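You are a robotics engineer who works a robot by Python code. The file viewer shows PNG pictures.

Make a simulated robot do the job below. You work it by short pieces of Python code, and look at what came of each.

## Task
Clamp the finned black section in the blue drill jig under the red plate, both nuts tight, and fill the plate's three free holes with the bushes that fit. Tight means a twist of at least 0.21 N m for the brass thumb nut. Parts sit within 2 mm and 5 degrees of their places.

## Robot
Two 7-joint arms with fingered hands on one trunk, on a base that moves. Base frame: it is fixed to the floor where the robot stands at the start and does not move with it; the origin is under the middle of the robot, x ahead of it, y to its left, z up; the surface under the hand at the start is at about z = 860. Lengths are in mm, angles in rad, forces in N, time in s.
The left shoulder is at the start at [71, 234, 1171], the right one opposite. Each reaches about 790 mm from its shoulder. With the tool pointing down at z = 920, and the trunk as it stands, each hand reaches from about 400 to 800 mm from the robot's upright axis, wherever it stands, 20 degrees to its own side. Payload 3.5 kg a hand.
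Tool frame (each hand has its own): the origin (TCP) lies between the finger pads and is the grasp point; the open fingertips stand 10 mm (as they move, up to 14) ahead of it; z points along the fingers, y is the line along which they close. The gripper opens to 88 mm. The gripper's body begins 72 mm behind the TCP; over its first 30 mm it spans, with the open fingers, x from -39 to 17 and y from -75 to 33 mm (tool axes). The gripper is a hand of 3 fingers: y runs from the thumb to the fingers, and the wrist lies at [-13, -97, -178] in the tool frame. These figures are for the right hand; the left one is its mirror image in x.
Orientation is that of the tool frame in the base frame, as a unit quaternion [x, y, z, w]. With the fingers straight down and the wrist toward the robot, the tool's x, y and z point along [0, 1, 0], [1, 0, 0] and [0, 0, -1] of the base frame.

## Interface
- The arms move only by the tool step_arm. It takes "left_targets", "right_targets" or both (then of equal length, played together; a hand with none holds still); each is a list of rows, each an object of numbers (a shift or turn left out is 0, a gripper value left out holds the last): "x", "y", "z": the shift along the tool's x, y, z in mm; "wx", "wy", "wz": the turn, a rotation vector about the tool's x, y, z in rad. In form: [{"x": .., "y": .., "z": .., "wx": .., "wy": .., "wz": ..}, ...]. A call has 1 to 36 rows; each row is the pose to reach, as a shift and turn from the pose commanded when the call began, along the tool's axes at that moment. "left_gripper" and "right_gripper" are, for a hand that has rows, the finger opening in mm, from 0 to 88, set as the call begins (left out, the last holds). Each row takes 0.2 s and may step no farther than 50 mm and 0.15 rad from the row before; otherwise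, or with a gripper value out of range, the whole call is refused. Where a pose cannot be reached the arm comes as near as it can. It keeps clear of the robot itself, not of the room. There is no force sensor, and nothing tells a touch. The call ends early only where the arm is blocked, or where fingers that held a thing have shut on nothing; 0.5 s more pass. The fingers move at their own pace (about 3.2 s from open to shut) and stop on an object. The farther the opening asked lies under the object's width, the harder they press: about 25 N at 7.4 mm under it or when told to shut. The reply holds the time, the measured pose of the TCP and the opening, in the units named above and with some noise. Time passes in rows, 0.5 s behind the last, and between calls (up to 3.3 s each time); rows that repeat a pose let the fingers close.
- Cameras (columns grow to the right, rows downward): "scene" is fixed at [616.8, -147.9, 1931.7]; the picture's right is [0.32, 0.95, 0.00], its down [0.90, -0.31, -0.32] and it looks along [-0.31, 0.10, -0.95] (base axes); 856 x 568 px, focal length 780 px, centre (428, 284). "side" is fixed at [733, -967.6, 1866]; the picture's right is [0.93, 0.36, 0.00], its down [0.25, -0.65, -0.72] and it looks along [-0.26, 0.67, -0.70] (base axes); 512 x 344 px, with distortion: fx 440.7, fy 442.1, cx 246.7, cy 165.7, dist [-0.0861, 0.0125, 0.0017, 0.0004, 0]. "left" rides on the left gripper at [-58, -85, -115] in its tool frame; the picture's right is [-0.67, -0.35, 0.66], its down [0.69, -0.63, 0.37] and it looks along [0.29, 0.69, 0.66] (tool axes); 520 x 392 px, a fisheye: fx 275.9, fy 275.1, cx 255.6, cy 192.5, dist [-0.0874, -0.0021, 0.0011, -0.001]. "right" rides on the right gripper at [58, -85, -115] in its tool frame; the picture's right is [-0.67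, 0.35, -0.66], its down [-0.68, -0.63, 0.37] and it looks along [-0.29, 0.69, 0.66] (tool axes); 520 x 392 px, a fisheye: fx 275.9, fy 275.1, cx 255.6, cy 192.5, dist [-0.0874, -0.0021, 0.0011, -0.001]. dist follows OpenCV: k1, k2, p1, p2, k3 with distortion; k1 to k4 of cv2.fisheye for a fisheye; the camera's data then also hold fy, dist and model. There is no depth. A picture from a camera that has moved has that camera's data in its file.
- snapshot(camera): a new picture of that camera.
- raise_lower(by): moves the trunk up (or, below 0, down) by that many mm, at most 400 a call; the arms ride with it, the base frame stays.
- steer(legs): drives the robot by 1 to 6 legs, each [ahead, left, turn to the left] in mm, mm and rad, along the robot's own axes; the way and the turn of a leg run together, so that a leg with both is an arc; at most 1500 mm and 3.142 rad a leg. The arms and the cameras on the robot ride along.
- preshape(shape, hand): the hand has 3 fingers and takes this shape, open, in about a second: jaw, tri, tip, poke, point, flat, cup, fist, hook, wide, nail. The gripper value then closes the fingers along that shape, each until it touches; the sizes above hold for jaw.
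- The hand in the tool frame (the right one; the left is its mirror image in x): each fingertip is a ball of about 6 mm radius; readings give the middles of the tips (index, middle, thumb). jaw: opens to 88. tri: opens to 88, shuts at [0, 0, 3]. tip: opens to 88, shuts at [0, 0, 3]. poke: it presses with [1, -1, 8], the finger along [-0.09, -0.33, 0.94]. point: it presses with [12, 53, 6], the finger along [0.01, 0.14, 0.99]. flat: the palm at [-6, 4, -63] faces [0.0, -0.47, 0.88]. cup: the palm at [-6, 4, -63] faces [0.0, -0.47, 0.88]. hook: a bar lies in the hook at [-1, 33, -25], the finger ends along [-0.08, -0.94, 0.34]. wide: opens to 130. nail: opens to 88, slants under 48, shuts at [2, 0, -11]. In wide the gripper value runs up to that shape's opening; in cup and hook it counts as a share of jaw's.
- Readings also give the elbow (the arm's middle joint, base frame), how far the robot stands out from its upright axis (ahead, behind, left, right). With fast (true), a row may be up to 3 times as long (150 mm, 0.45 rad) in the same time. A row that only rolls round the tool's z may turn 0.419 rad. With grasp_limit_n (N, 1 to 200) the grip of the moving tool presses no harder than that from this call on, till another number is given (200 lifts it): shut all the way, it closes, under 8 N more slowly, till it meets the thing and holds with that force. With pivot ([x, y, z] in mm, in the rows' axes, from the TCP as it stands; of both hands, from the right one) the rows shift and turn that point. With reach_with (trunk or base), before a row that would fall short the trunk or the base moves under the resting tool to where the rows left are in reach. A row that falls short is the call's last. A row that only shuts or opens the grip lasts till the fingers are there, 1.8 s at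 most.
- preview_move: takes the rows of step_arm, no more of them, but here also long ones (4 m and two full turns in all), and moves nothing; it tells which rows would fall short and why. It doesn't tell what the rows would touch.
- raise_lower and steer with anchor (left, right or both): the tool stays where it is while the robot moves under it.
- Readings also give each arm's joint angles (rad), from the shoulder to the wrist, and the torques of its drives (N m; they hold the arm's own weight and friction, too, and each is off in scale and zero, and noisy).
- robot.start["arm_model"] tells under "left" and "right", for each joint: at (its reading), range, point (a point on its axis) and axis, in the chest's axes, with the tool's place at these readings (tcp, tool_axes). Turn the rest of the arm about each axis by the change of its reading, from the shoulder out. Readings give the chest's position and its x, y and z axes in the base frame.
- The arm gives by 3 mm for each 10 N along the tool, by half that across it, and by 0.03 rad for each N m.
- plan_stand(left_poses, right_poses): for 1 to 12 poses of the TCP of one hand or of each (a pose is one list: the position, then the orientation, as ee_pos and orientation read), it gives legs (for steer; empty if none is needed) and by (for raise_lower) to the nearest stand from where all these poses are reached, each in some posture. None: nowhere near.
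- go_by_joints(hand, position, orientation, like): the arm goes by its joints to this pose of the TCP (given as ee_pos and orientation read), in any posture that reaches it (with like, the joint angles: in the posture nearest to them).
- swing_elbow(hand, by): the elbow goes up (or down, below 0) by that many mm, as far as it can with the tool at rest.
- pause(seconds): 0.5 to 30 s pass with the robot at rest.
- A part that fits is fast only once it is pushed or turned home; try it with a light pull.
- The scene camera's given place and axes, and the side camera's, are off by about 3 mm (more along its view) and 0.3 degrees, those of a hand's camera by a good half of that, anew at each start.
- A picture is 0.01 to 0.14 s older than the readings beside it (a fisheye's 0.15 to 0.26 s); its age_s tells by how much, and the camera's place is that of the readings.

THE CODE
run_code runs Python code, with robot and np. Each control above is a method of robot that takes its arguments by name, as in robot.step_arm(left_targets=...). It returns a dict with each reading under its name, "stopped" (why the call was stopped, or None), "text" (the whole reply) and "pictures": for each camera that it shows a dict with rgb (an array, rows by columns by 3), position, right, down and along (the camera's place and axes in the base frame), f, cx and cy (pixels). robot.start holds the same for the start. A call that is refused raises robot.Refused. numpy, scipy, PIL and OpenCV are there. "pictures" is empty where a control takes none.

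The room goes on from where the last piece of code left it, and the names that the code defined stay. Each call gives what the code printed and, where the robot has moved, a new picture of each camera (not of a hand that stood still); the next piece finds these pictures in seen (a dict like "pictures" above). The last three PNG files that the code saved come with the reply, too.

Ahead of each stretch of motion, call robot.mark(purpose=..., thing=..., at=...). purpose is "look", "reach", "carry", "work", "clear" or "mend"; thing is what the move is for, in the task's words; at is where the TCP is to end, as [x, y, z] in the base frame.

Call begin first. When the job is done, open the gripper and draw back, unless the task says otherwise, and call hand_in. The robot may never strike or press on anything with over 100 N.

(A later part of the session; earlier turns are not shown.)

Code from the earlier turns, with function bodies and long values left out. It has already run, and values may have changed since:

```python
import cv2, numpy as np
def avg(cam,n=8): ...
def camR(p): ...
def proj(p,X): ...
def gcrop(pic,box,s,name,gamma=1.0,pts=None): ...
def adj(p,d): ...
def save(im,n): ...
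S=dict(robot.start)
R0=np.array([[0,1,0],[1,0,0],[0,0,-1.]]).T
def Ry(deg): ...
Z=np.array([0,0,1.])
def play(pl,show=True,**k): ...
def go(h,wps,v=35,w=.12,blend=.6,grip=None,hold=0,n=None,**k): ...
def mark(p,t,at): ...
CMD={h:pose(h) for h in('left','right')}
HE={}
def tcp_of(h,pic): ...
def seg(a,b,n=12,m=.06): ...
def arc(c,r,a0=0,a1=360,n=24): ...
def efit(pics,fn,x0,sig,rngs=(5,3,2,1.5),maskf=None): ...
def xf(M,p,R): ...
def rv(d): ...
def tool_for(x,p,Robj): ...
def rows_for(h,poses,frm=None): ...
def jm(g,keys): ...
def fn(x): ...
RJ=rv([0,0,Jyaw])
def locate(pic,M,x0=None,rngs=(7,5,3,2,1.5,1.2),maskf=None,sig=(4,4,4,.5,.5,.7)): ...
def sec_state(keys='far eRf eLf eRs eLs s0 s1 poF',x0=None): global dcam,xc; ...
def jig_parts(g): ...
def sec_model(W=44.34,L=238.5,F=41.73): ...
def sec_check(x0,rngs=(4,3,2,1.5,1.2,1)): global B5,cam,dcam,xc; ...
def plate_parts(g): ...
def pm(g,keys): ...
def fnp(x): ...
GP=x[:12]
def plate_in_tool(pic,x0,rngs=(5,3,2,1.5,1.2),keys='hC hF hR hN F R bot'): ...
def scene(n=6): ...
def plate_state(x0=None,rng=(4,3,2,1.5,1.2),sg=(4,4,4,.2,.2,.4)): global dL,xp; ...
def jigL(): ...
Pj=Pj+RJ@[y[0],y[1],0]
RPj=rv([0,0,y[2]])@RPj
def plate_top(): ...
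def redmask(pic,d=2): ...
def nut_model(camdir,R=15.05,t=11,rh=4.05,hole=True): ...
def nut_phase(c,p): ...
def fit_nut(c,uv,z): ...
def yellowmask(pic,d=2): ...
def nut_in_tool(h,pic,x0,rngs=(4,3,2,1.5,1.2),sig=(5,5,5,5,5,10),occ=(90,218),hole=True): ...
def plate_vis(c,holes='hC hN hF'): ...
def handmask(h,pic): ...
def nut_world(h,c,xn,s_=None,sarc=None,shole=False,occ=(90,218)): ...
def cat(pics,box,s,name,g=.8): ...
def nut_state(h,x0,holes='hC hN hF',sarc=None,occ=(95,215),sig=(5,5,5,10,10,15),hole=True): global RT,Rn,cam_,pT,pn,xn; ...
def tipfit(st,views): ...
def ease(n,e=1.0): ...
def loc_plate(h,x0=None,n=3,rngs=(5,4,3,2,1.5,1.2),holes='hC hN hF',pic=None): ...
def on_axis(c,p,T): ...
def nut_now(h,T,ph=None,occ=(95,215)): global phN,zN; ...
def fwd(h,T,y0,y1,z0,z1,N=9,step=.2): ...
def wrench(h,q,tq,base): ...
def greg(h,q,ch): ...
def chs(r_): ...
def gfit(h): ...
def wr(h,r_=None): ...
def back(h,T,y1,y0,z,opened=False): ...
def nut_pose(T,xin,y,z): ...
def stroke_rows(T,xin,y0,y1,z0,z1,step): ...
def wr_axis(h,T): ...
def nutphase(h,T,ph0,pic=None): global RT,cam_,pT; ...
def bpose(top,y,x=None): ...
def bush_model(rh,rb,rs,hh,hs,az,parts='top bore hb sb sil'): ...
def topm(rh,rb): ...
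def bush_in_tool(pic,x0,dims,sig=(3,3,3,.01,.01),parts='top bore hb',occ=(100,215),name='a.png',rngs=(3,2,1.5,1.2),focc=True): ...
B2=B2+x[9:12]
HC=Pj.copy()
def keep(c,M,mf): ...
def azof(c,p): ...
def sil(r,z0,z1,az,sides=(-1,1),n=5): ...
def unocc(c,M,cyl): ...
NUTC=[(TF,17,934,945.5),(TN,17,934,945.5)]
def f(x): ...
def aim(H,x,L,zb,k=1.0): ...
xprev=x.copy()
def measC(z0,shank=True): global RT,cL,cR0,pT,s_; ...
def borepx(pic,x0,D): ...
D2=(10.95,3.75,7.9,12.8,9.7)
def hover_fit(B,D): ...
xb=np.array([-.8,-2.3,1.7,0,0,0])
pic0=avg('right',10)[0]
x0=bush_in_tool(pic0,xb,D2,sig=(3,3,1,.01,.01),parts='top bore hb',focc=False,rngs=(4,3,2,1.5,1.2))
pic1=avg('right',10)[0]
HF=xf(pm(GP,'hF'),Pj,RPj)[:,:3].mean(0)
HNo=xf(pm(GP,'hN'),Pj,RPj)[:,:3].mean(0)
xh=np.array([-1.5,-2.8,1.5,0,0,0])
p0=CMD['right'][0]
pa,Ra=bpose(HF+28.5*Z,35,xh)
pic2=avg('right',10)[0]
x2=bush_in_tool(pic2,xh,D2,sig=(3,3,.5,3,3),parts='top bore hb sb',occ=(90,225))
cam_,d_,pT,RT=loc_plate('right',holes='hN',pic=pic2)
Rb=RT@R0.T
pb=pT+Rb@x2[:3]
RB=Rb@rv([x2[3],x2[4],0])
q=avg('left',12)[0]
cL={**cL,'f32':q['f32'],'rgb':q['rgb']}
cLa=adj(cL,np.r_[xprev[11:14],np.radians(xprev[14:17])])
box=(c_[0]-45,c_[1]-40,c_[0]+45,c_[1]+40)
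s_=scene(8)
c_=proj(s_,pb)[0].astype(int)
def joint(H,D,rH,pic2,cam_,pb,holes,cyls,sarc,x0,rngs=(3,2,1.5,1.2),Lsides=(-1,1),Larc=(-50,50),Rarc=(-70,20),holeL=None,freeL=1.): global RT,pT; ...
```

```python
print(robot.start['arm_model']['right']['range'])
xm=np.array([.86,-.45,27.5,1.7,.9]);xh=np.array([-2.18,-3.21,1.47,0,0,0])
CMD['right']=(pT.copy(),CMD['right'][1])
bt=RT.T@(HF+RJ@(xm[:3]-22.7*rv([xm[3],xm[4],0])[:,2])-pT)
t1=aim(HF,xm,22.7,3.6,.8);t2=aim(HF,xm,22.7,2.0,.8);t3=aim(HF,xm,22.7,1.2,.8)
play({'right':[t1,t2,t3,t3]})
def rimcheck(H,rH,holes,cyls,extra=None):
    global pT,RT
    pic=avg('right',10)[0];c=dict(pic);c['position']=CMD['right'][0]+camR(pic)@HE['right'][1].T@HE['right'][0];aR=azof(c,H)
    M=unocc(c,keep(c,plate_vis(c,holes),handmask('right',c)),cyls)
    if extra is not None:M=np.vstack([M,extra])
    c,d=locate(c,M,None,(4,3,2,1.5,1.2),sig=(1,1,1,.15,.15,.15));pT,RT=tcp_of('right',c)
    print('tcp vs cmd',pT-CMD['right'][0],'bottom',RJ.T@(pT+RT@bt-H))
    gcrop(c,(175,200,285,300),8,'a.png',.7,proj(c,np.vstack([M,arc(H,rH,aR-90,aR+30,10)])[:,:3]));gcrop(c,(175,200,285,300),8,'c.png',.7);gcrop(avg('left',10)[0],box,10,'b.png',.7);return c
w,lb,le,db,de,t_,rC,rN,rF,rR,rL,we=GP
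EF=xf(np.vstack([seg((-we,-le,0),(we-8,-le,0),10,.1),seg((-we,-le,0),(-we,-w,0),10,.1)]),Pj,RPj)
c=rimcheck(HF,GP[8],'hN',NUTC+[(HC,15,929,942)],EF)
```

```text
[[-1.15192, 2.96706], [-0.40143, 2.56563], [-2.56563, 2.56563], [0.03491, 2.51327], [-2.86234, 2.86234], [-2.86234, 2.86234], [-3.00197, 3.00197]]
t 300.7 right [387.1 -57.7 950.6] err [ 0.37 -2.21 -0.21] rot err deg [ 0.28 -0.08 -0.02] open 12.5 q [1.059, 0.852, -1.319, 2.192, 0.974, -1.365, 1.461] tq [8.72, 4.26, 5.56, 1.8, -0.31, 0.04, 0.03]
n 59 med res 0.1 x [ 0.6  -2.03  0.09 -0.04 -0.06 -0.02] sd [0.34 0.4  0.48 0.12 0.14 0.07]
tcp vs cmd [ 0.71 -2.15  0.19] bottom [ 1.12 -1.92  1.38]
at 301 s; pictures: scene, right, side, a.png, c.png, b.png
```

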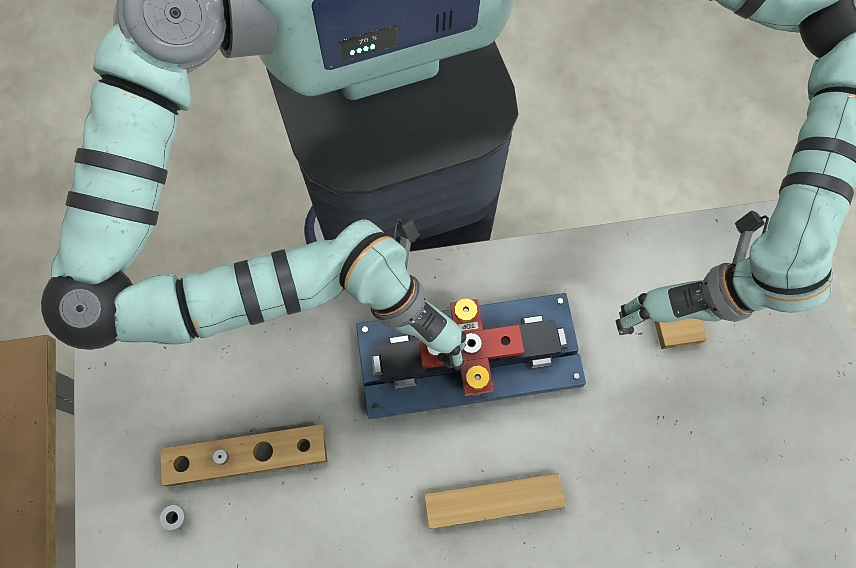

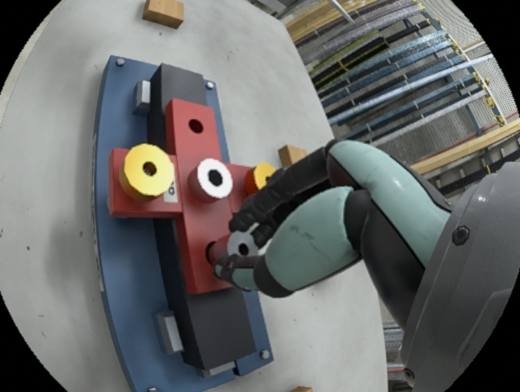

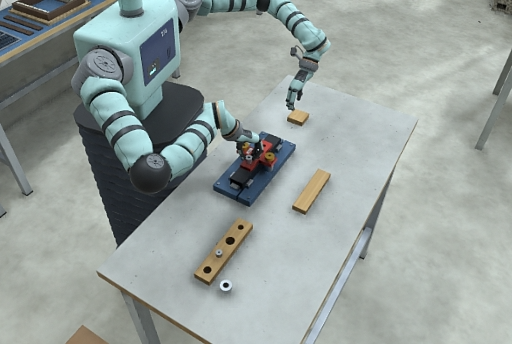

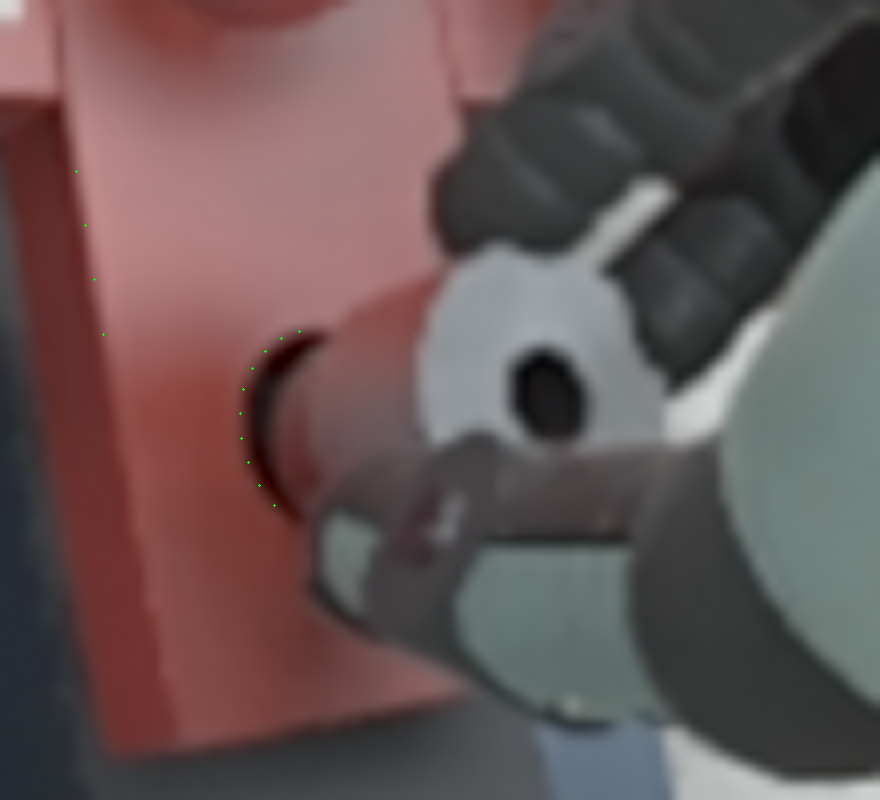

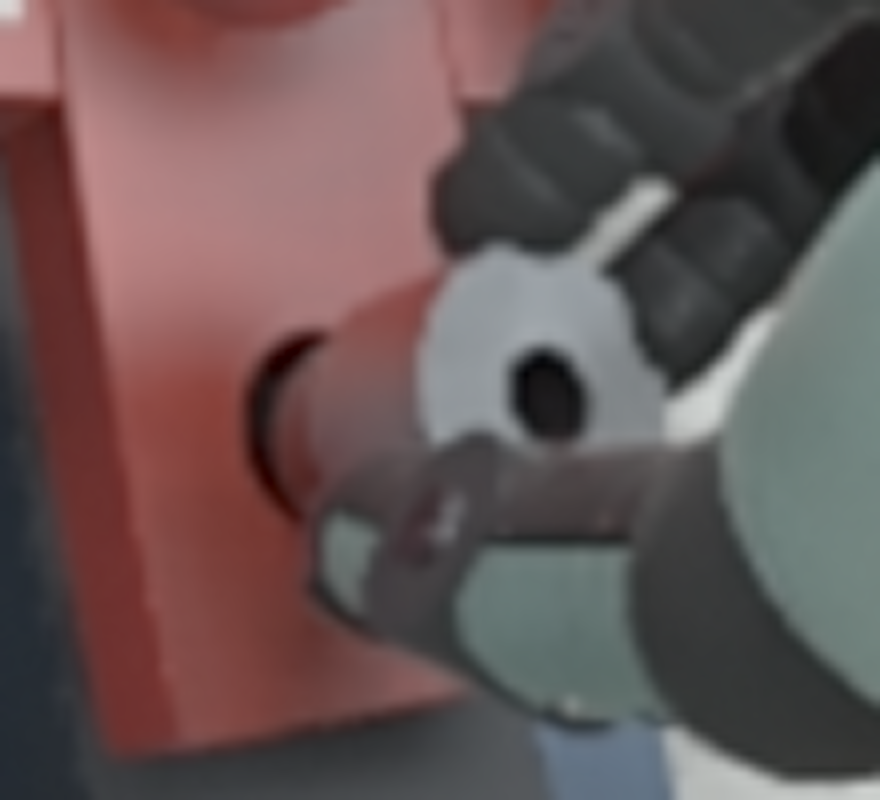

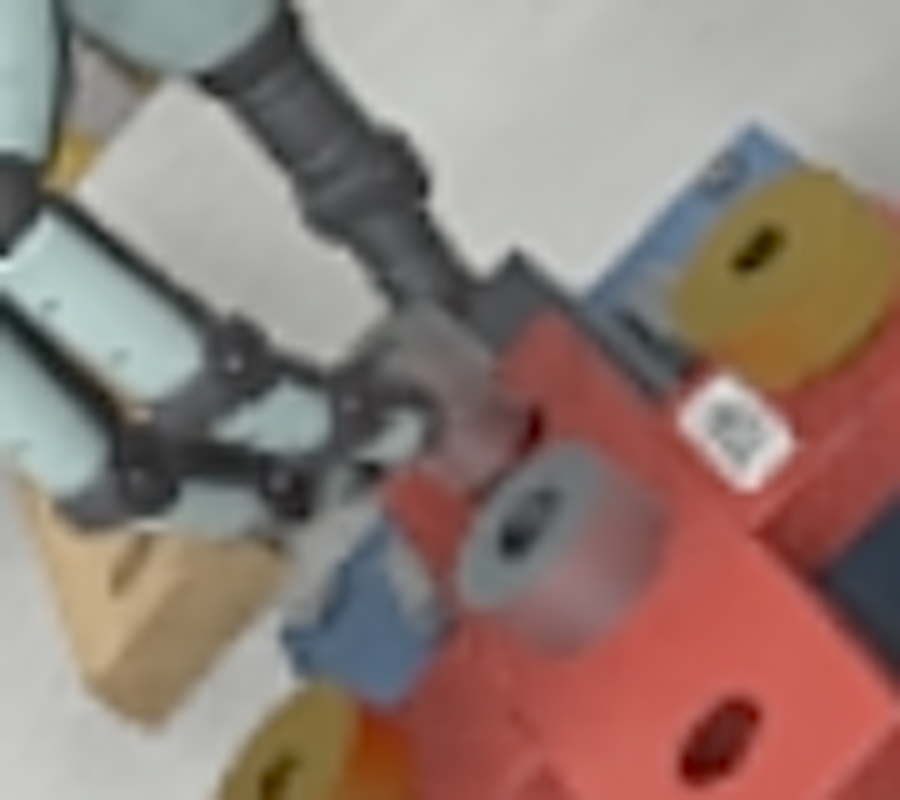

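```python
def nudge(H,k=.7,zb=1.2,n=2):
    e=pT+RT@bt-H-zb*Z;CMD['right']=(pT.copy(),CMD['right'][1])
    play({'right':[(pT-k*e,CMD['right'][1])]*n})
nudge(HF,.7)
c=rimcheck(HF,GP[8],'hN',NUTC+[(HC,15,929,942)],EF)
```

```text
t 301.2 right [386.4 -54.3 948.9] err [-0.51  1.87 -1.97] rot err deg [ 0.08  0.03 -0.18] open 12.6 q [1.059, 0.845, -1.319, 2.19, 0.972, -1.37, 1.466] tq [8.92, 4.11, 5.57, 1.75, -0.28, 0.03, 0.04]
n 61 med res 0.01 x [ 0.36 -0.6  -0.36 -0.01 -0.01  0.01] sd [0.3  0.38 0.51 0.11 0.13 0.07]
tcp vs cmd [ 0.38 -0.59 -0.35] bottom [ 0.84 -1.09  0.91]
at 301 s; pictures: scene, side, a.png, c.png, b.png
```

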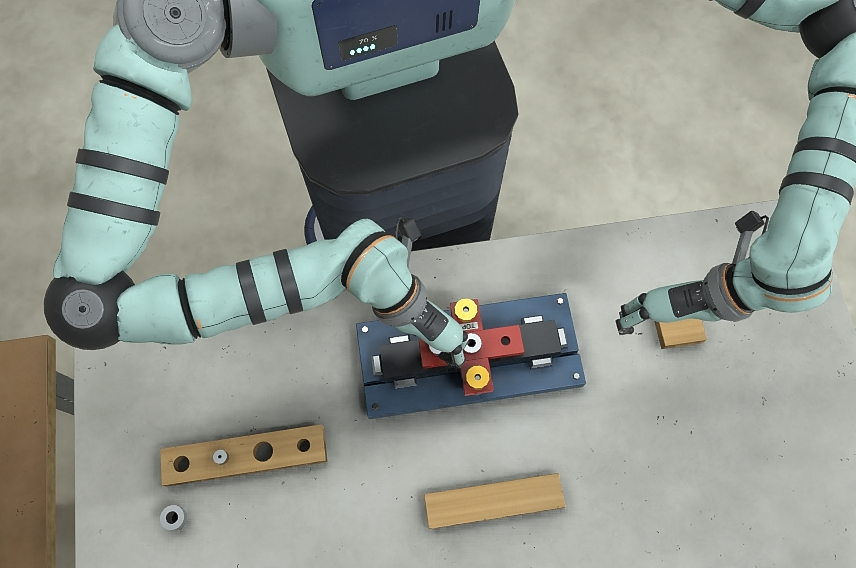

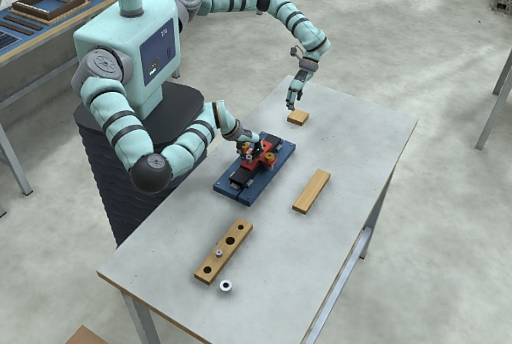

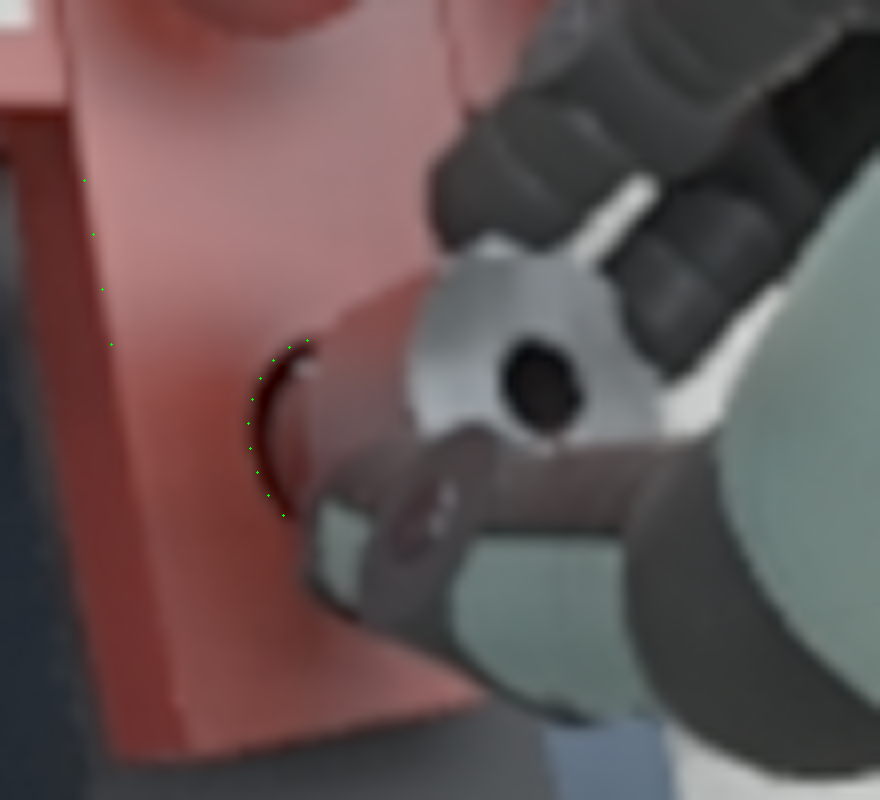

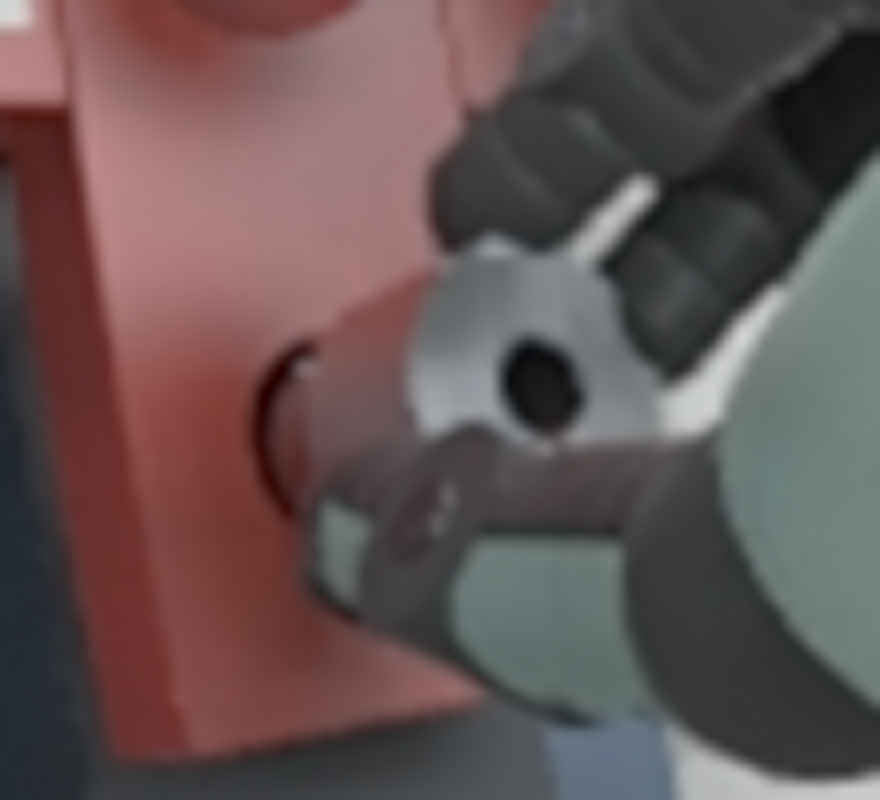

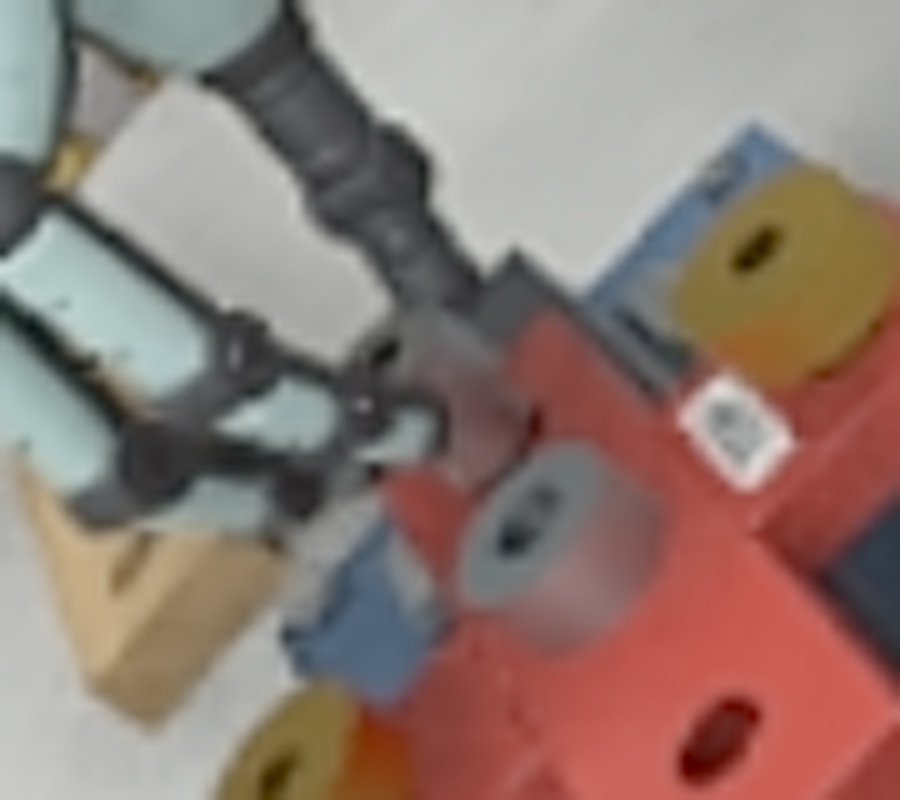

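```python
print(S['right_fingertips'],wr('right')[0])
pic2=avg('right',12)[0]
x2=bush_in_tool(pic2,xh,D2,sig=(3,3,.5,3,3),parts='top bore hb sb',occ=(90,225),name='c.png',rngs=(2,1.5,1.2,1))
Rb=RT@R0.T;pb=pT+Rb@x2[:3];RB=Rb@rv([x2[3],x2[4],0]);print('top',RJ.T@(pb-HF),'bottom',RJ.T@(pb-22.5*RB[:,2]-HF))
q=avg('left',12)[0];cLa={**cLa,'f32':q['f32'],'rgb':q['rgb']};s_=scene(8)
x=joint(HF,D2,GP[8],pic2,c,pb,'hN',NUTC+[(HC,15,929,942)],(-90,-15),[*(RJ.T@(pb-HF)),0,0],freeL=.1,Rarc=None,rngs=(1.5,1.2,1),Larc=(30,60))
gcrop(pic2,(195,225,265,280),13,'a.png',.6)
```

```text
[[4.7, 11.1, 2.9], [-9.2, 11.7, 3.7], [0.7, -16.5, 3.6]] [-0.51 -0.75  0.73  0.02  0.    0.01]
n 48 med res 0.13 x [-1.65 -2.59  1.09 -0.12 -0.09] sd [0.38 0.23 0.52 0.37 0.71]
top [ 0.78 -0.41 23.13] bottom [ 1.17 -0.9   0.64]
n 188 med res 0.1 x [ 0.36  1.3  22.15 -0.89 -2.46 -0.38  1.89 -4.84  0.05 -1.08 -0.07  0.    0.09  0.03 -0.03  0.02  0.03  7.67 22.52] sd [0.26 0.22 0.31 1.02 0.6  0.48 0.44 0.71 0.13 0.23 0.1  0.24 0.28 0.26 0.05 0.05 0.05 0.14 0.11]
bottom [ 1.33  0.95 -0.35]
tcp [389.03 -54.92 947.61] [ 2.12  1.25 -3.26] in tool [-3.16 -1.69  3.07]
at 301 s; pictures: c.png, b.png, a.png
```

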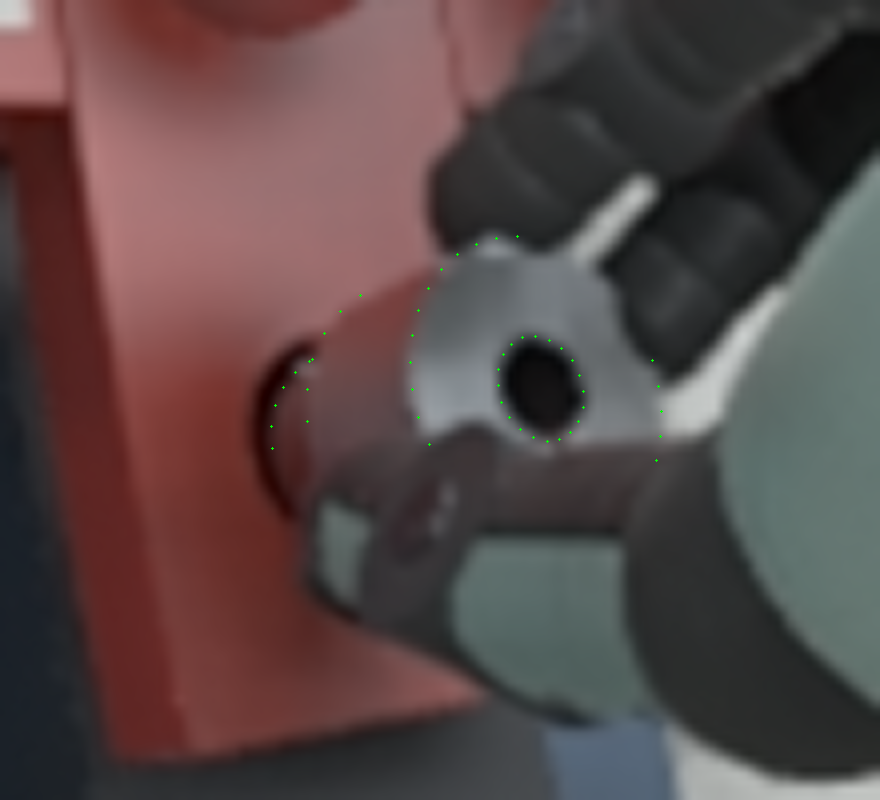

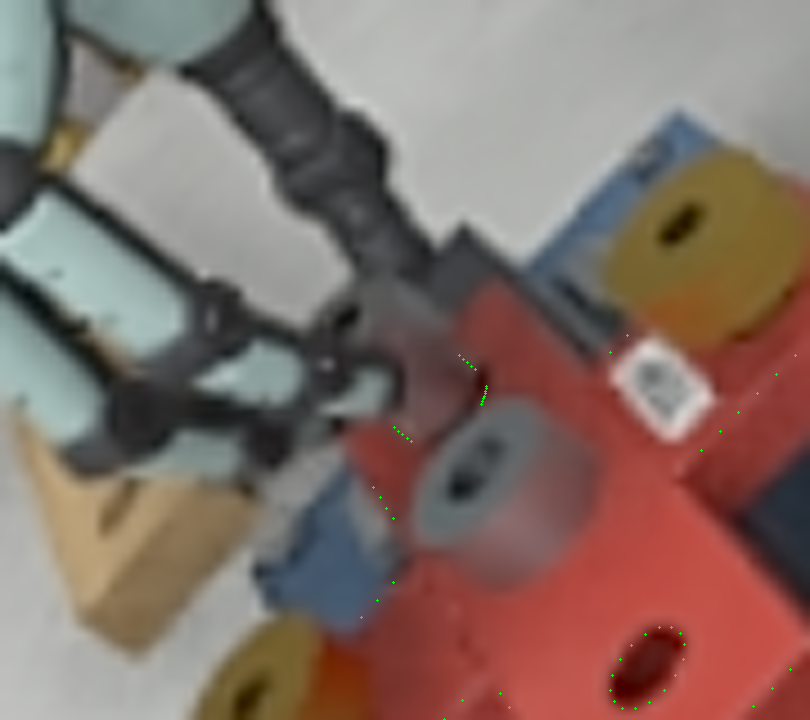

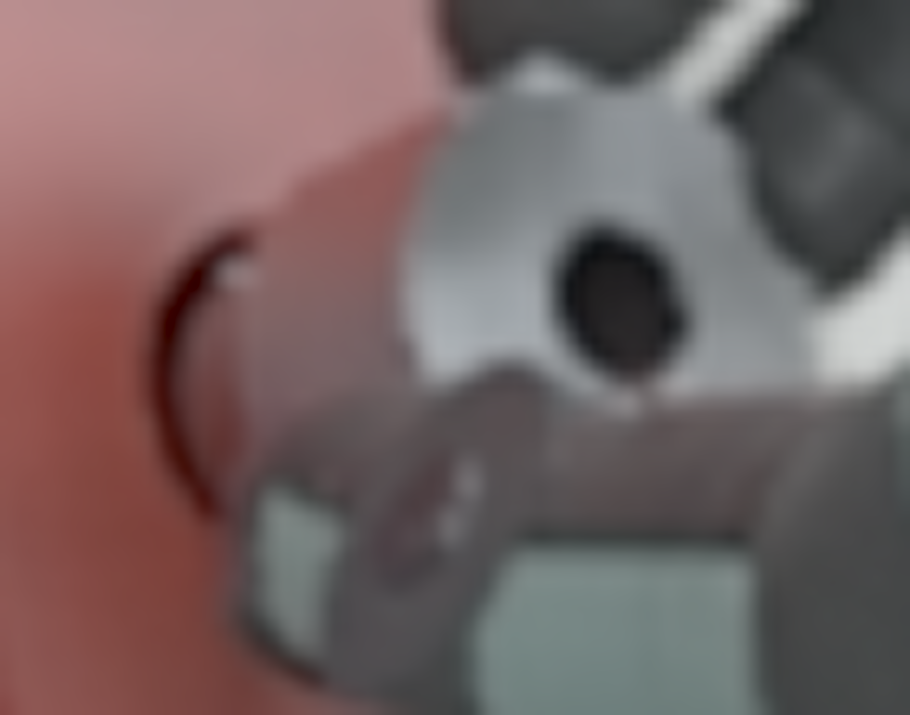

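```python
def pshift(a,b,bx):
    A=a['f32'][bx[1]:bx[3],bx[0]:bx[2]].mean(2).astype(np.float32);Bq=b['f32'][bx[1]:bx[3],bx[0]:bx[2]].mean(2).astype(np.float32)
    W=np.eye(2,3,dtype=np.float32)
    try: cc,W=cv2.findTransformECC(A,Bq,W,cv2.MOTION_TRANSLATION,(3,100,1e-6),None,1)
    except Exception as e: return None
    return np.round(W[:,2],2),round(cc,3)
for nm,bx in dict(screw=(448,222,474,248),seg=(330,180,375,260),low=(395,350,430,390)).items():
    print(nm,pshift(pic0,pic1,bx),pshift(pic1,cam_,bx),pshift(cam_,pic2,bx),pshift(c,pic2,bx))
print({k:pic2[k] for k in ('cx','cy','f','age_s')},{k:cam_[k] for k in ('cx','cy','f','age_s')})
d=np.abs(pic2['f32']-cam_['f32']).mean(2);save(cv2.resize(np.clip(d*5,0,255).astype(np.uint8),None,fx=2,fy=2),'a.png')
```

```text
screw (array([-0.,  0.], dtype=float32), 0.999) (array([-0.07,  0.07], dtype=float32), 0.977) (array([ 0.  , -0.01], dtype=float32), 0.999) (array([ 0., -0.], dtype=float32), 1.0)
seg (array([-0.85, -0.61], dtype=float32), 0.959) (array([-0.36, -0.14], dtype=float32), 0.975) (array([ 0.12, -0.13], dtype=float32), 0.998) (array([ 0., -0.], dtype=float32), 1.0)
low (array([0.01, 0.  ], dtype=float32), 1.0) (array([  2.05, -12.86], dtype=float32), 0.629) (array([-0.19, -0.19], dtype=float32), 0.945) (array([ 0.01, -0.  ], dtype=float32), 1.0)
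{'cx': 255.6, 'cy': 192.5, 'f': 275.9, 'age_s': 0.236} {'cx': 255.6, 'cy': 192.5, 'f': 275.9, 'age_s': 0.231}
at 301 s; pictures: a.png
```

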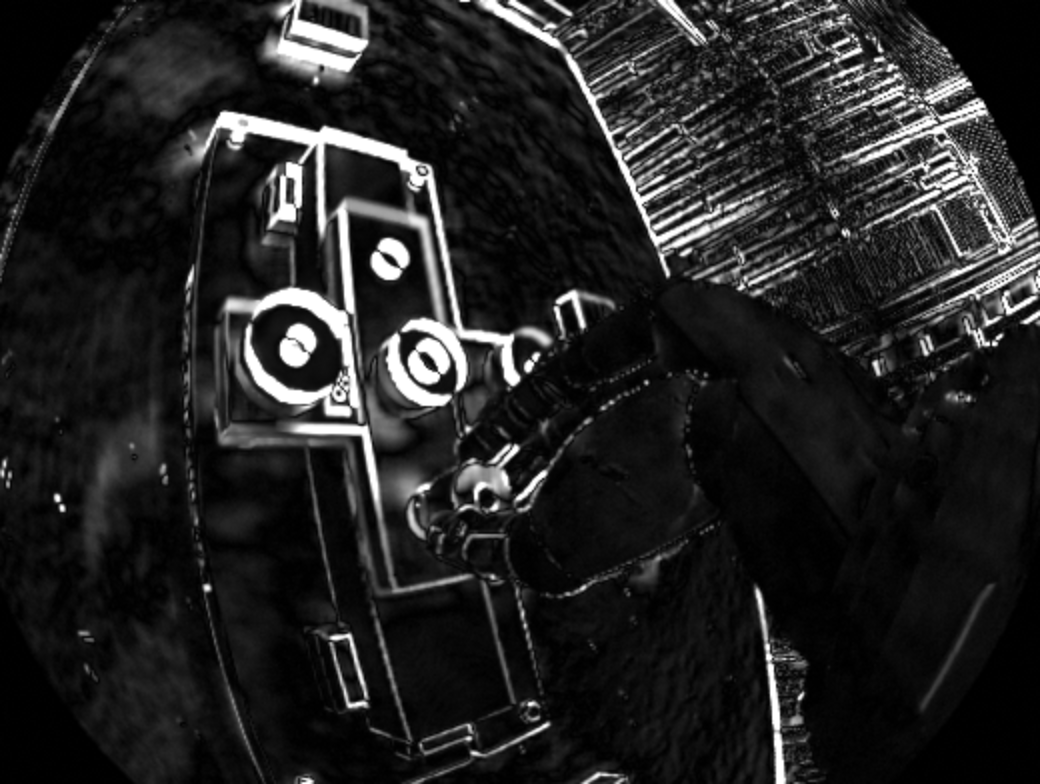

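```python
pT,RT=tcp_of('right',c)
bt=RT.T@(HF+RJ@np.array([1.05,-.9,.7])-pT)
nudge(HF,1.0,.9,3)
c=rimcheck(HF,GP[8],'hN',NUTC+[(HC,15,929,942)],EF)
x2=bush_in_tool(c,x2,D2,sig=(3,3,.3,3,3),parts='top bore hb sb',occ=(90,225),name='c.png',rngs=(2,1.5,1.2,1))
Rb=RT@R0.T;pb=pT+Rb@x2[:3];RB=Rb@rv([x2[3],x2[4],0]);print('top',RJ.T@(pb-HF),'bottom',RJ.T@(pb-22.5*RB[:,2]-HF));print(S['right_fingertips'],wr('right')[0])
gcrop(c,(195,225,265,280),13,'a.png',.6)
```

```text
t 301.9 right [386.3 -53.2 951.4] err [-0.12  2.49  0.67] rot err deg [ 0.28 -0.08 -0.02] open 12.6 q [1.061, 0.84, -1.319, 2.192, 0.974, -1.377, 1.471] tq [8.71, 4.7, 5.54, 1.83, -0.33, 0.07, 0.01]
n 56 med res 0.1 x [-0.08  1.03 -0.07  0.18  0.02  0.08] sd [0.33 0.76 0.5  0.23 0.13 0.11]
tcp vs cmd [-0.12  1.52 -0.11] bottom [-0.44  1.51  0.78]
n 48 med res 0.1 x [-1.75 -2.69  1.17 -0.87  2.87] sd [0.23 0.14 0.29 0.31 0.73]
top [-0.66  1.83 23.3 ] bottom [-0.93  0.34  0.85]
[[4.7, 11.1, 2.9], [-9.2, 11.7, 3.7], [0.7, -16.5, 3.6]] [-0.72 -0.88  0.85  0.    0.   -0.05]
at 302 s; pictures: scene, side, b.png, c.png, a.png
```

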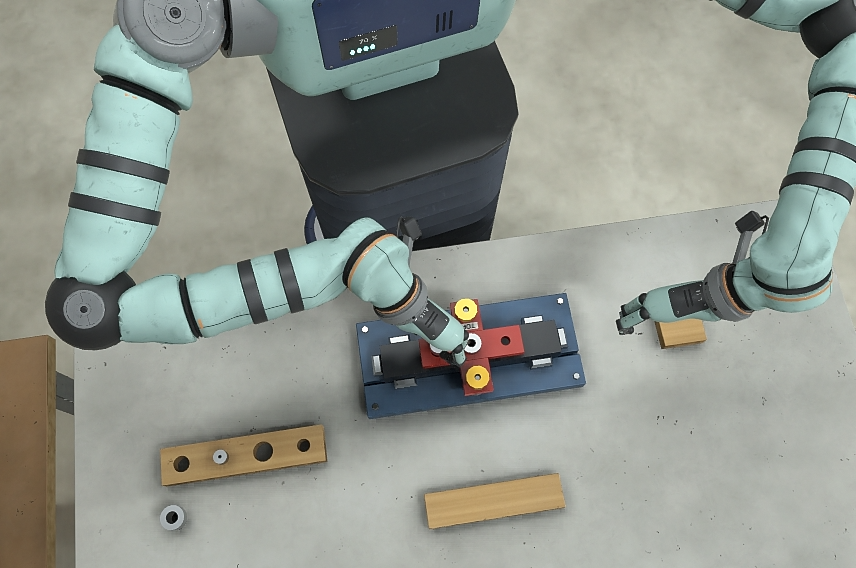

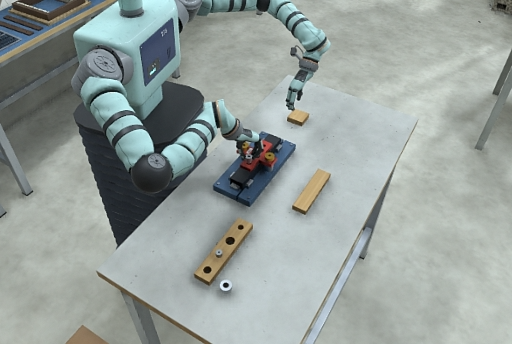

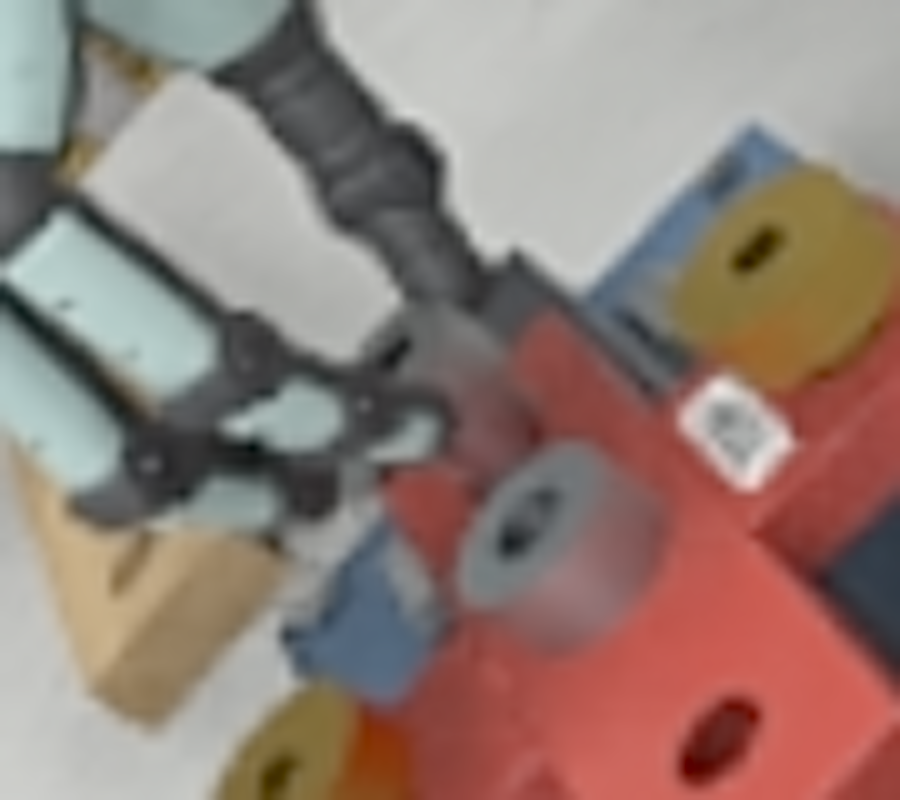

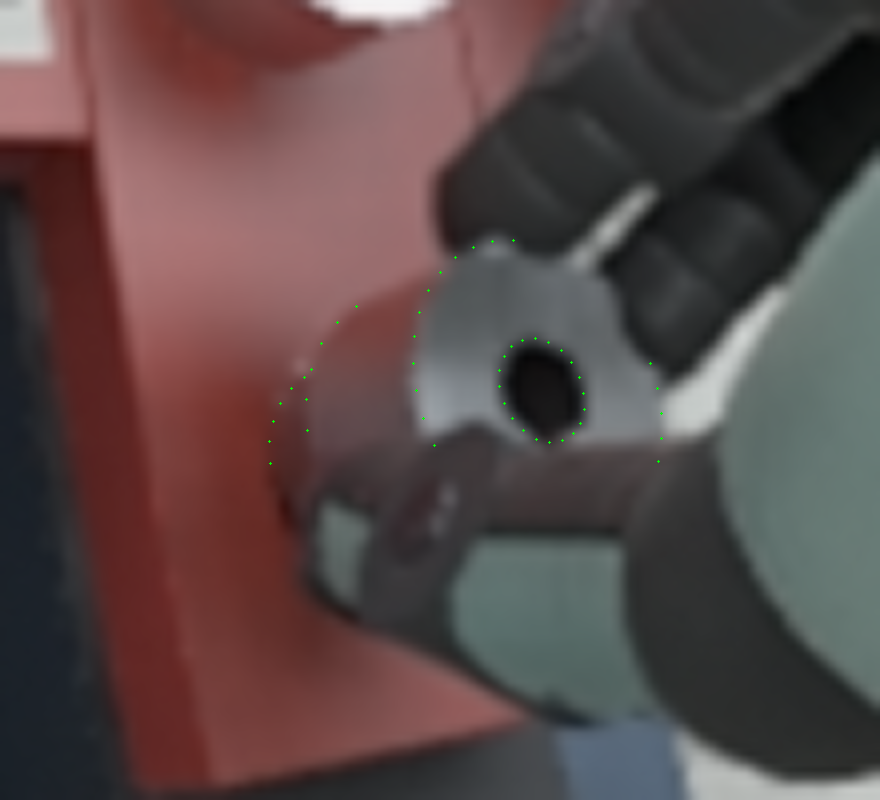

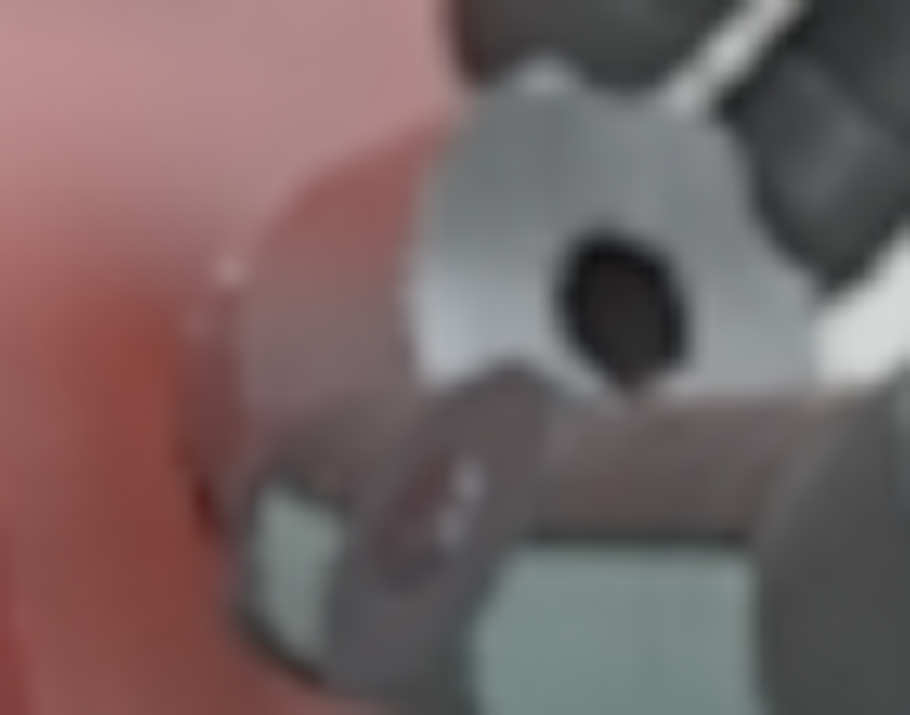

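```python
MC=xf(topm(13.05,5.53),HC+12.5*Z,np.eye(3))
# calibrate the seated bush as a mark from the first hover picture
c0=dict(cam_);aR=azof(c0,HF)
M0=np.vstack([unocc(c0,keep(c0,plate_vis(c0,'hN'),handmask('right',c0)),NUTC+[(HC,15,929,942)]),arc(HF,GP[8],aR-70,aR+20,14)])
def extra_edges():
    return xf(np.vstack([seg((-w,-lb,0),(w-8,-lb,0),10,.1),seg((-w,-lb,0),(-w,-we,0),12,.1),seg((-le,-we,0),(-w,-we,0),12,.1),seg((-le,-we,0),(-le,we,0),12,.1)]),Pj,RJ)
EX=extra_edges()
f2=lambda x:[(adj(c0,np.r_[x[:3],np.radians(x[3:6])]),np.vstack([M0,EX,xf(MC,x[6:9],np.eye(3))]))]
x=efit(None,f2,np.zeros(9),[1,1,1,.15,.15,.15,.25,.25,.5],(3,2,1.5,1.2));c0,_=f2(x)[0];MC=xf(MC,x[6:9],np.eye(3))
p00,R00=tcp_of('right',c0);print(p00)
gcrop(c0,(100,90,290,310),4,'d.png',.8,proj(c0,np.vstack([M0,EX,MC])[:,:3]))
cprev=c
c=rimcheck(HF,GP[8],'hN',NUTC+[(HC,15,929,942)],np.vstack([EX,MC]));print(pshift(cprev,c,(110,100,235,215)))
gcrop(c0,(100,90,290,310),4,'d.png',.8,proj(c0,np.vstack([M0,EX,MC])[:,:3]))
gcrop(c,(195,225,265,280),13,'a.png',.6,proj(c,arc(HF,GP[8],aR-90,aR+30,10)[:,:3]))
print(robot.snapshot(camera='right')['text'][:900])
```

```text
n 167 med res 0.1 x [ 0.69 -1.11 -0.68  0.36  0.08  0.18  0.13 -0.4   0.1 ] sd [0.37 0.38 0.31 0.12 0.15 0.07 0.22 0.11 0.27]
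[387.96 -56.16 953.92]
n 146 med res 0.1 x [ 0.29  0.5  -0.45  0.27 -0.    0.27] sd [0.25 0.37 0.24 0.12 0.11 0.08]
tcp vs cmd [ 0.3   1.52 -0.45] bottom [-0.01  1.62  0.44]
(array([0., 0.], dtype=float32), 1.0)
taken
at 302 s; pictures: b.png, d.png, a.png
```

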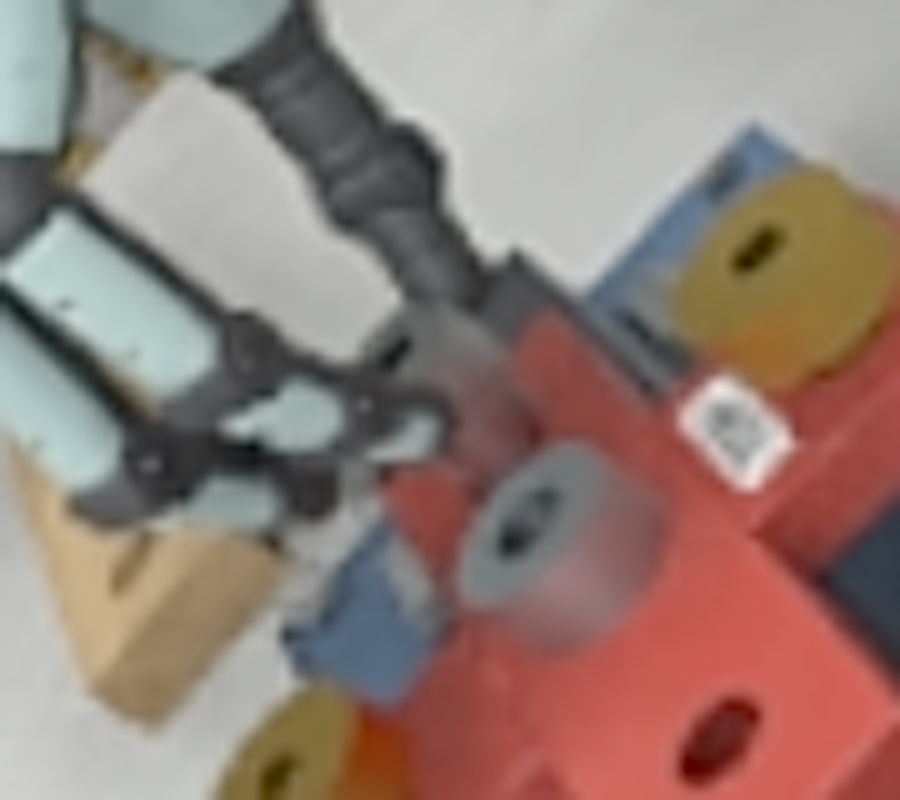

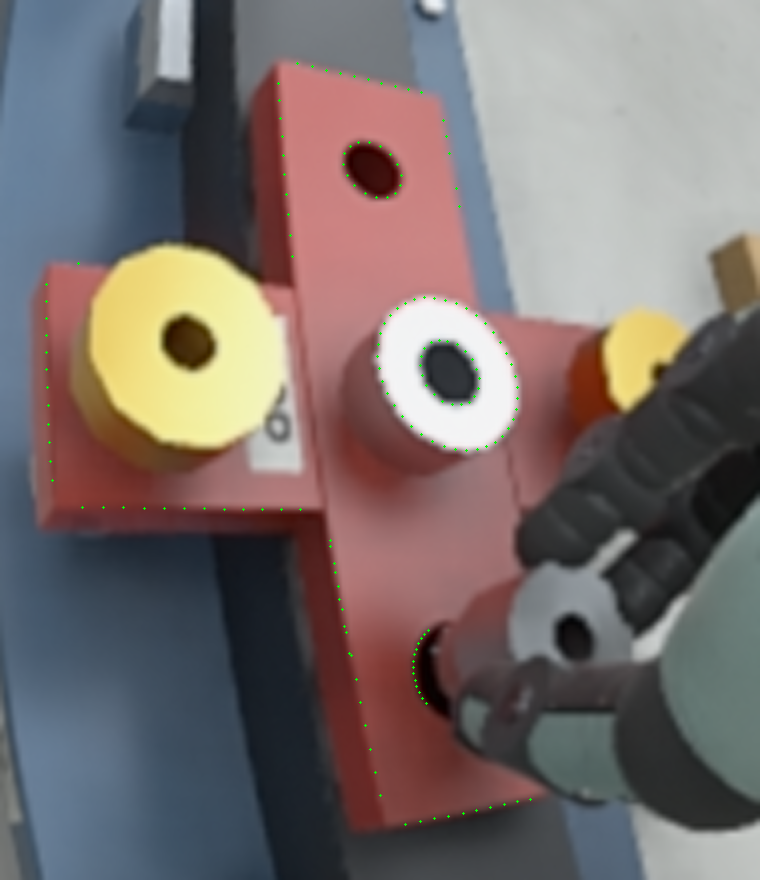

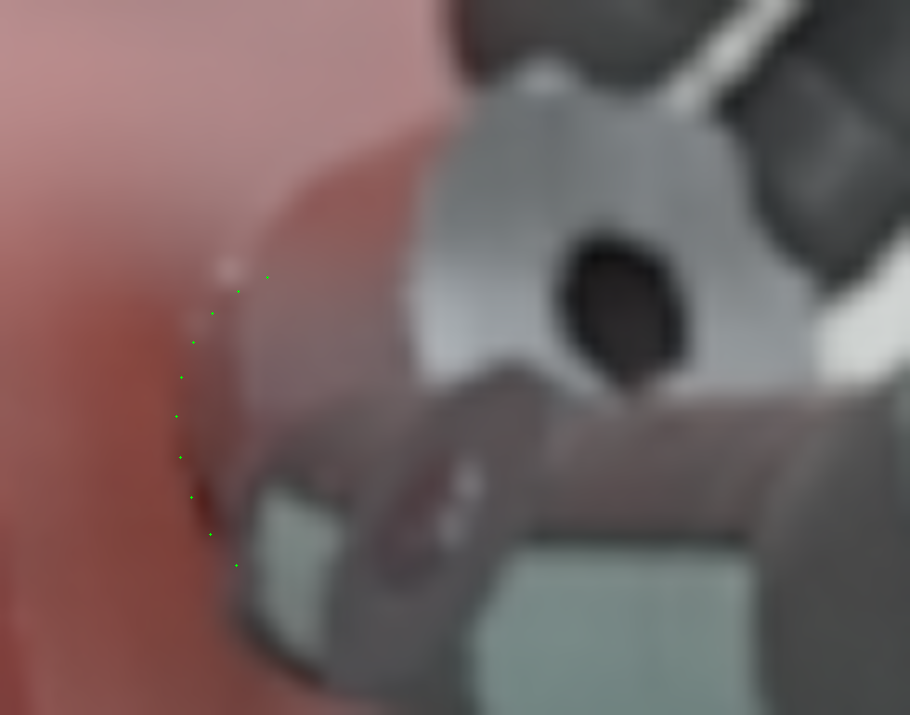

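```python
CMD['right']=(pT.copy(),CMD['right'][1]);p0,Rc=CMD['right']
tg=p0+RJ@np.array([.15,-1.9,0])
play({'right':[(tg,Rc)]*3})
c=rimcheck(HF,GP[8],'hN',NUTC+[(HC,15,929,942)],np.vstack([EX,MC]))
x2=bush_in_tool(c,x2,D2,sig=(3,3,.3,3,3),parts='top bore hb sb',occ=(90,225),name='c.png',rngs=(2,1.5,1.2,1))
Rb=RT@R0.T;pb=pT+Rb@x2[:3];RB=Rb@rv([x2[3],x2[4],0]);print('top',RJ.T@(pb-HF),'bottom',RJ.T@(pb-22.5*RB[:,2]-HF))
gcrop(c,(195,225,265,280),13,'a.png',.6)
```

```text
t 302.6 right [385.2 -56.1 950.4] err [-1.33 -0.03  0.13] rot err deg [ 0.28 -0.08 -0.02] open 12.6 q [1.058, 0.848, -1.319, 2.199, 0.974, -1.375, 1.47] tq [8.78, 3.9, 5.52, 1.68, -0.25, 0.01, 0.02]
n 153 med res 0.1 x [-0.4  -1.47  0.11  0.27 -0.05  0.42] sd [0.26 0.28 0.25 0.09 0.11 0.06]
tcp vs cmd [-0.3  -0.19  0.19] bottom [-0.11 -0.49  0.62]
n 48 med res 0.12 x [-1.83 -2.61  1.29 -0.79  3.81] sd [0.26 0.16 0.33 0.32 0.74]
top [-0.45 -0.25 23.26] bottom [-0.98 -1.91  0.82]
at 303 s; pictures: scene, side, b.png, c.png, a.png
```

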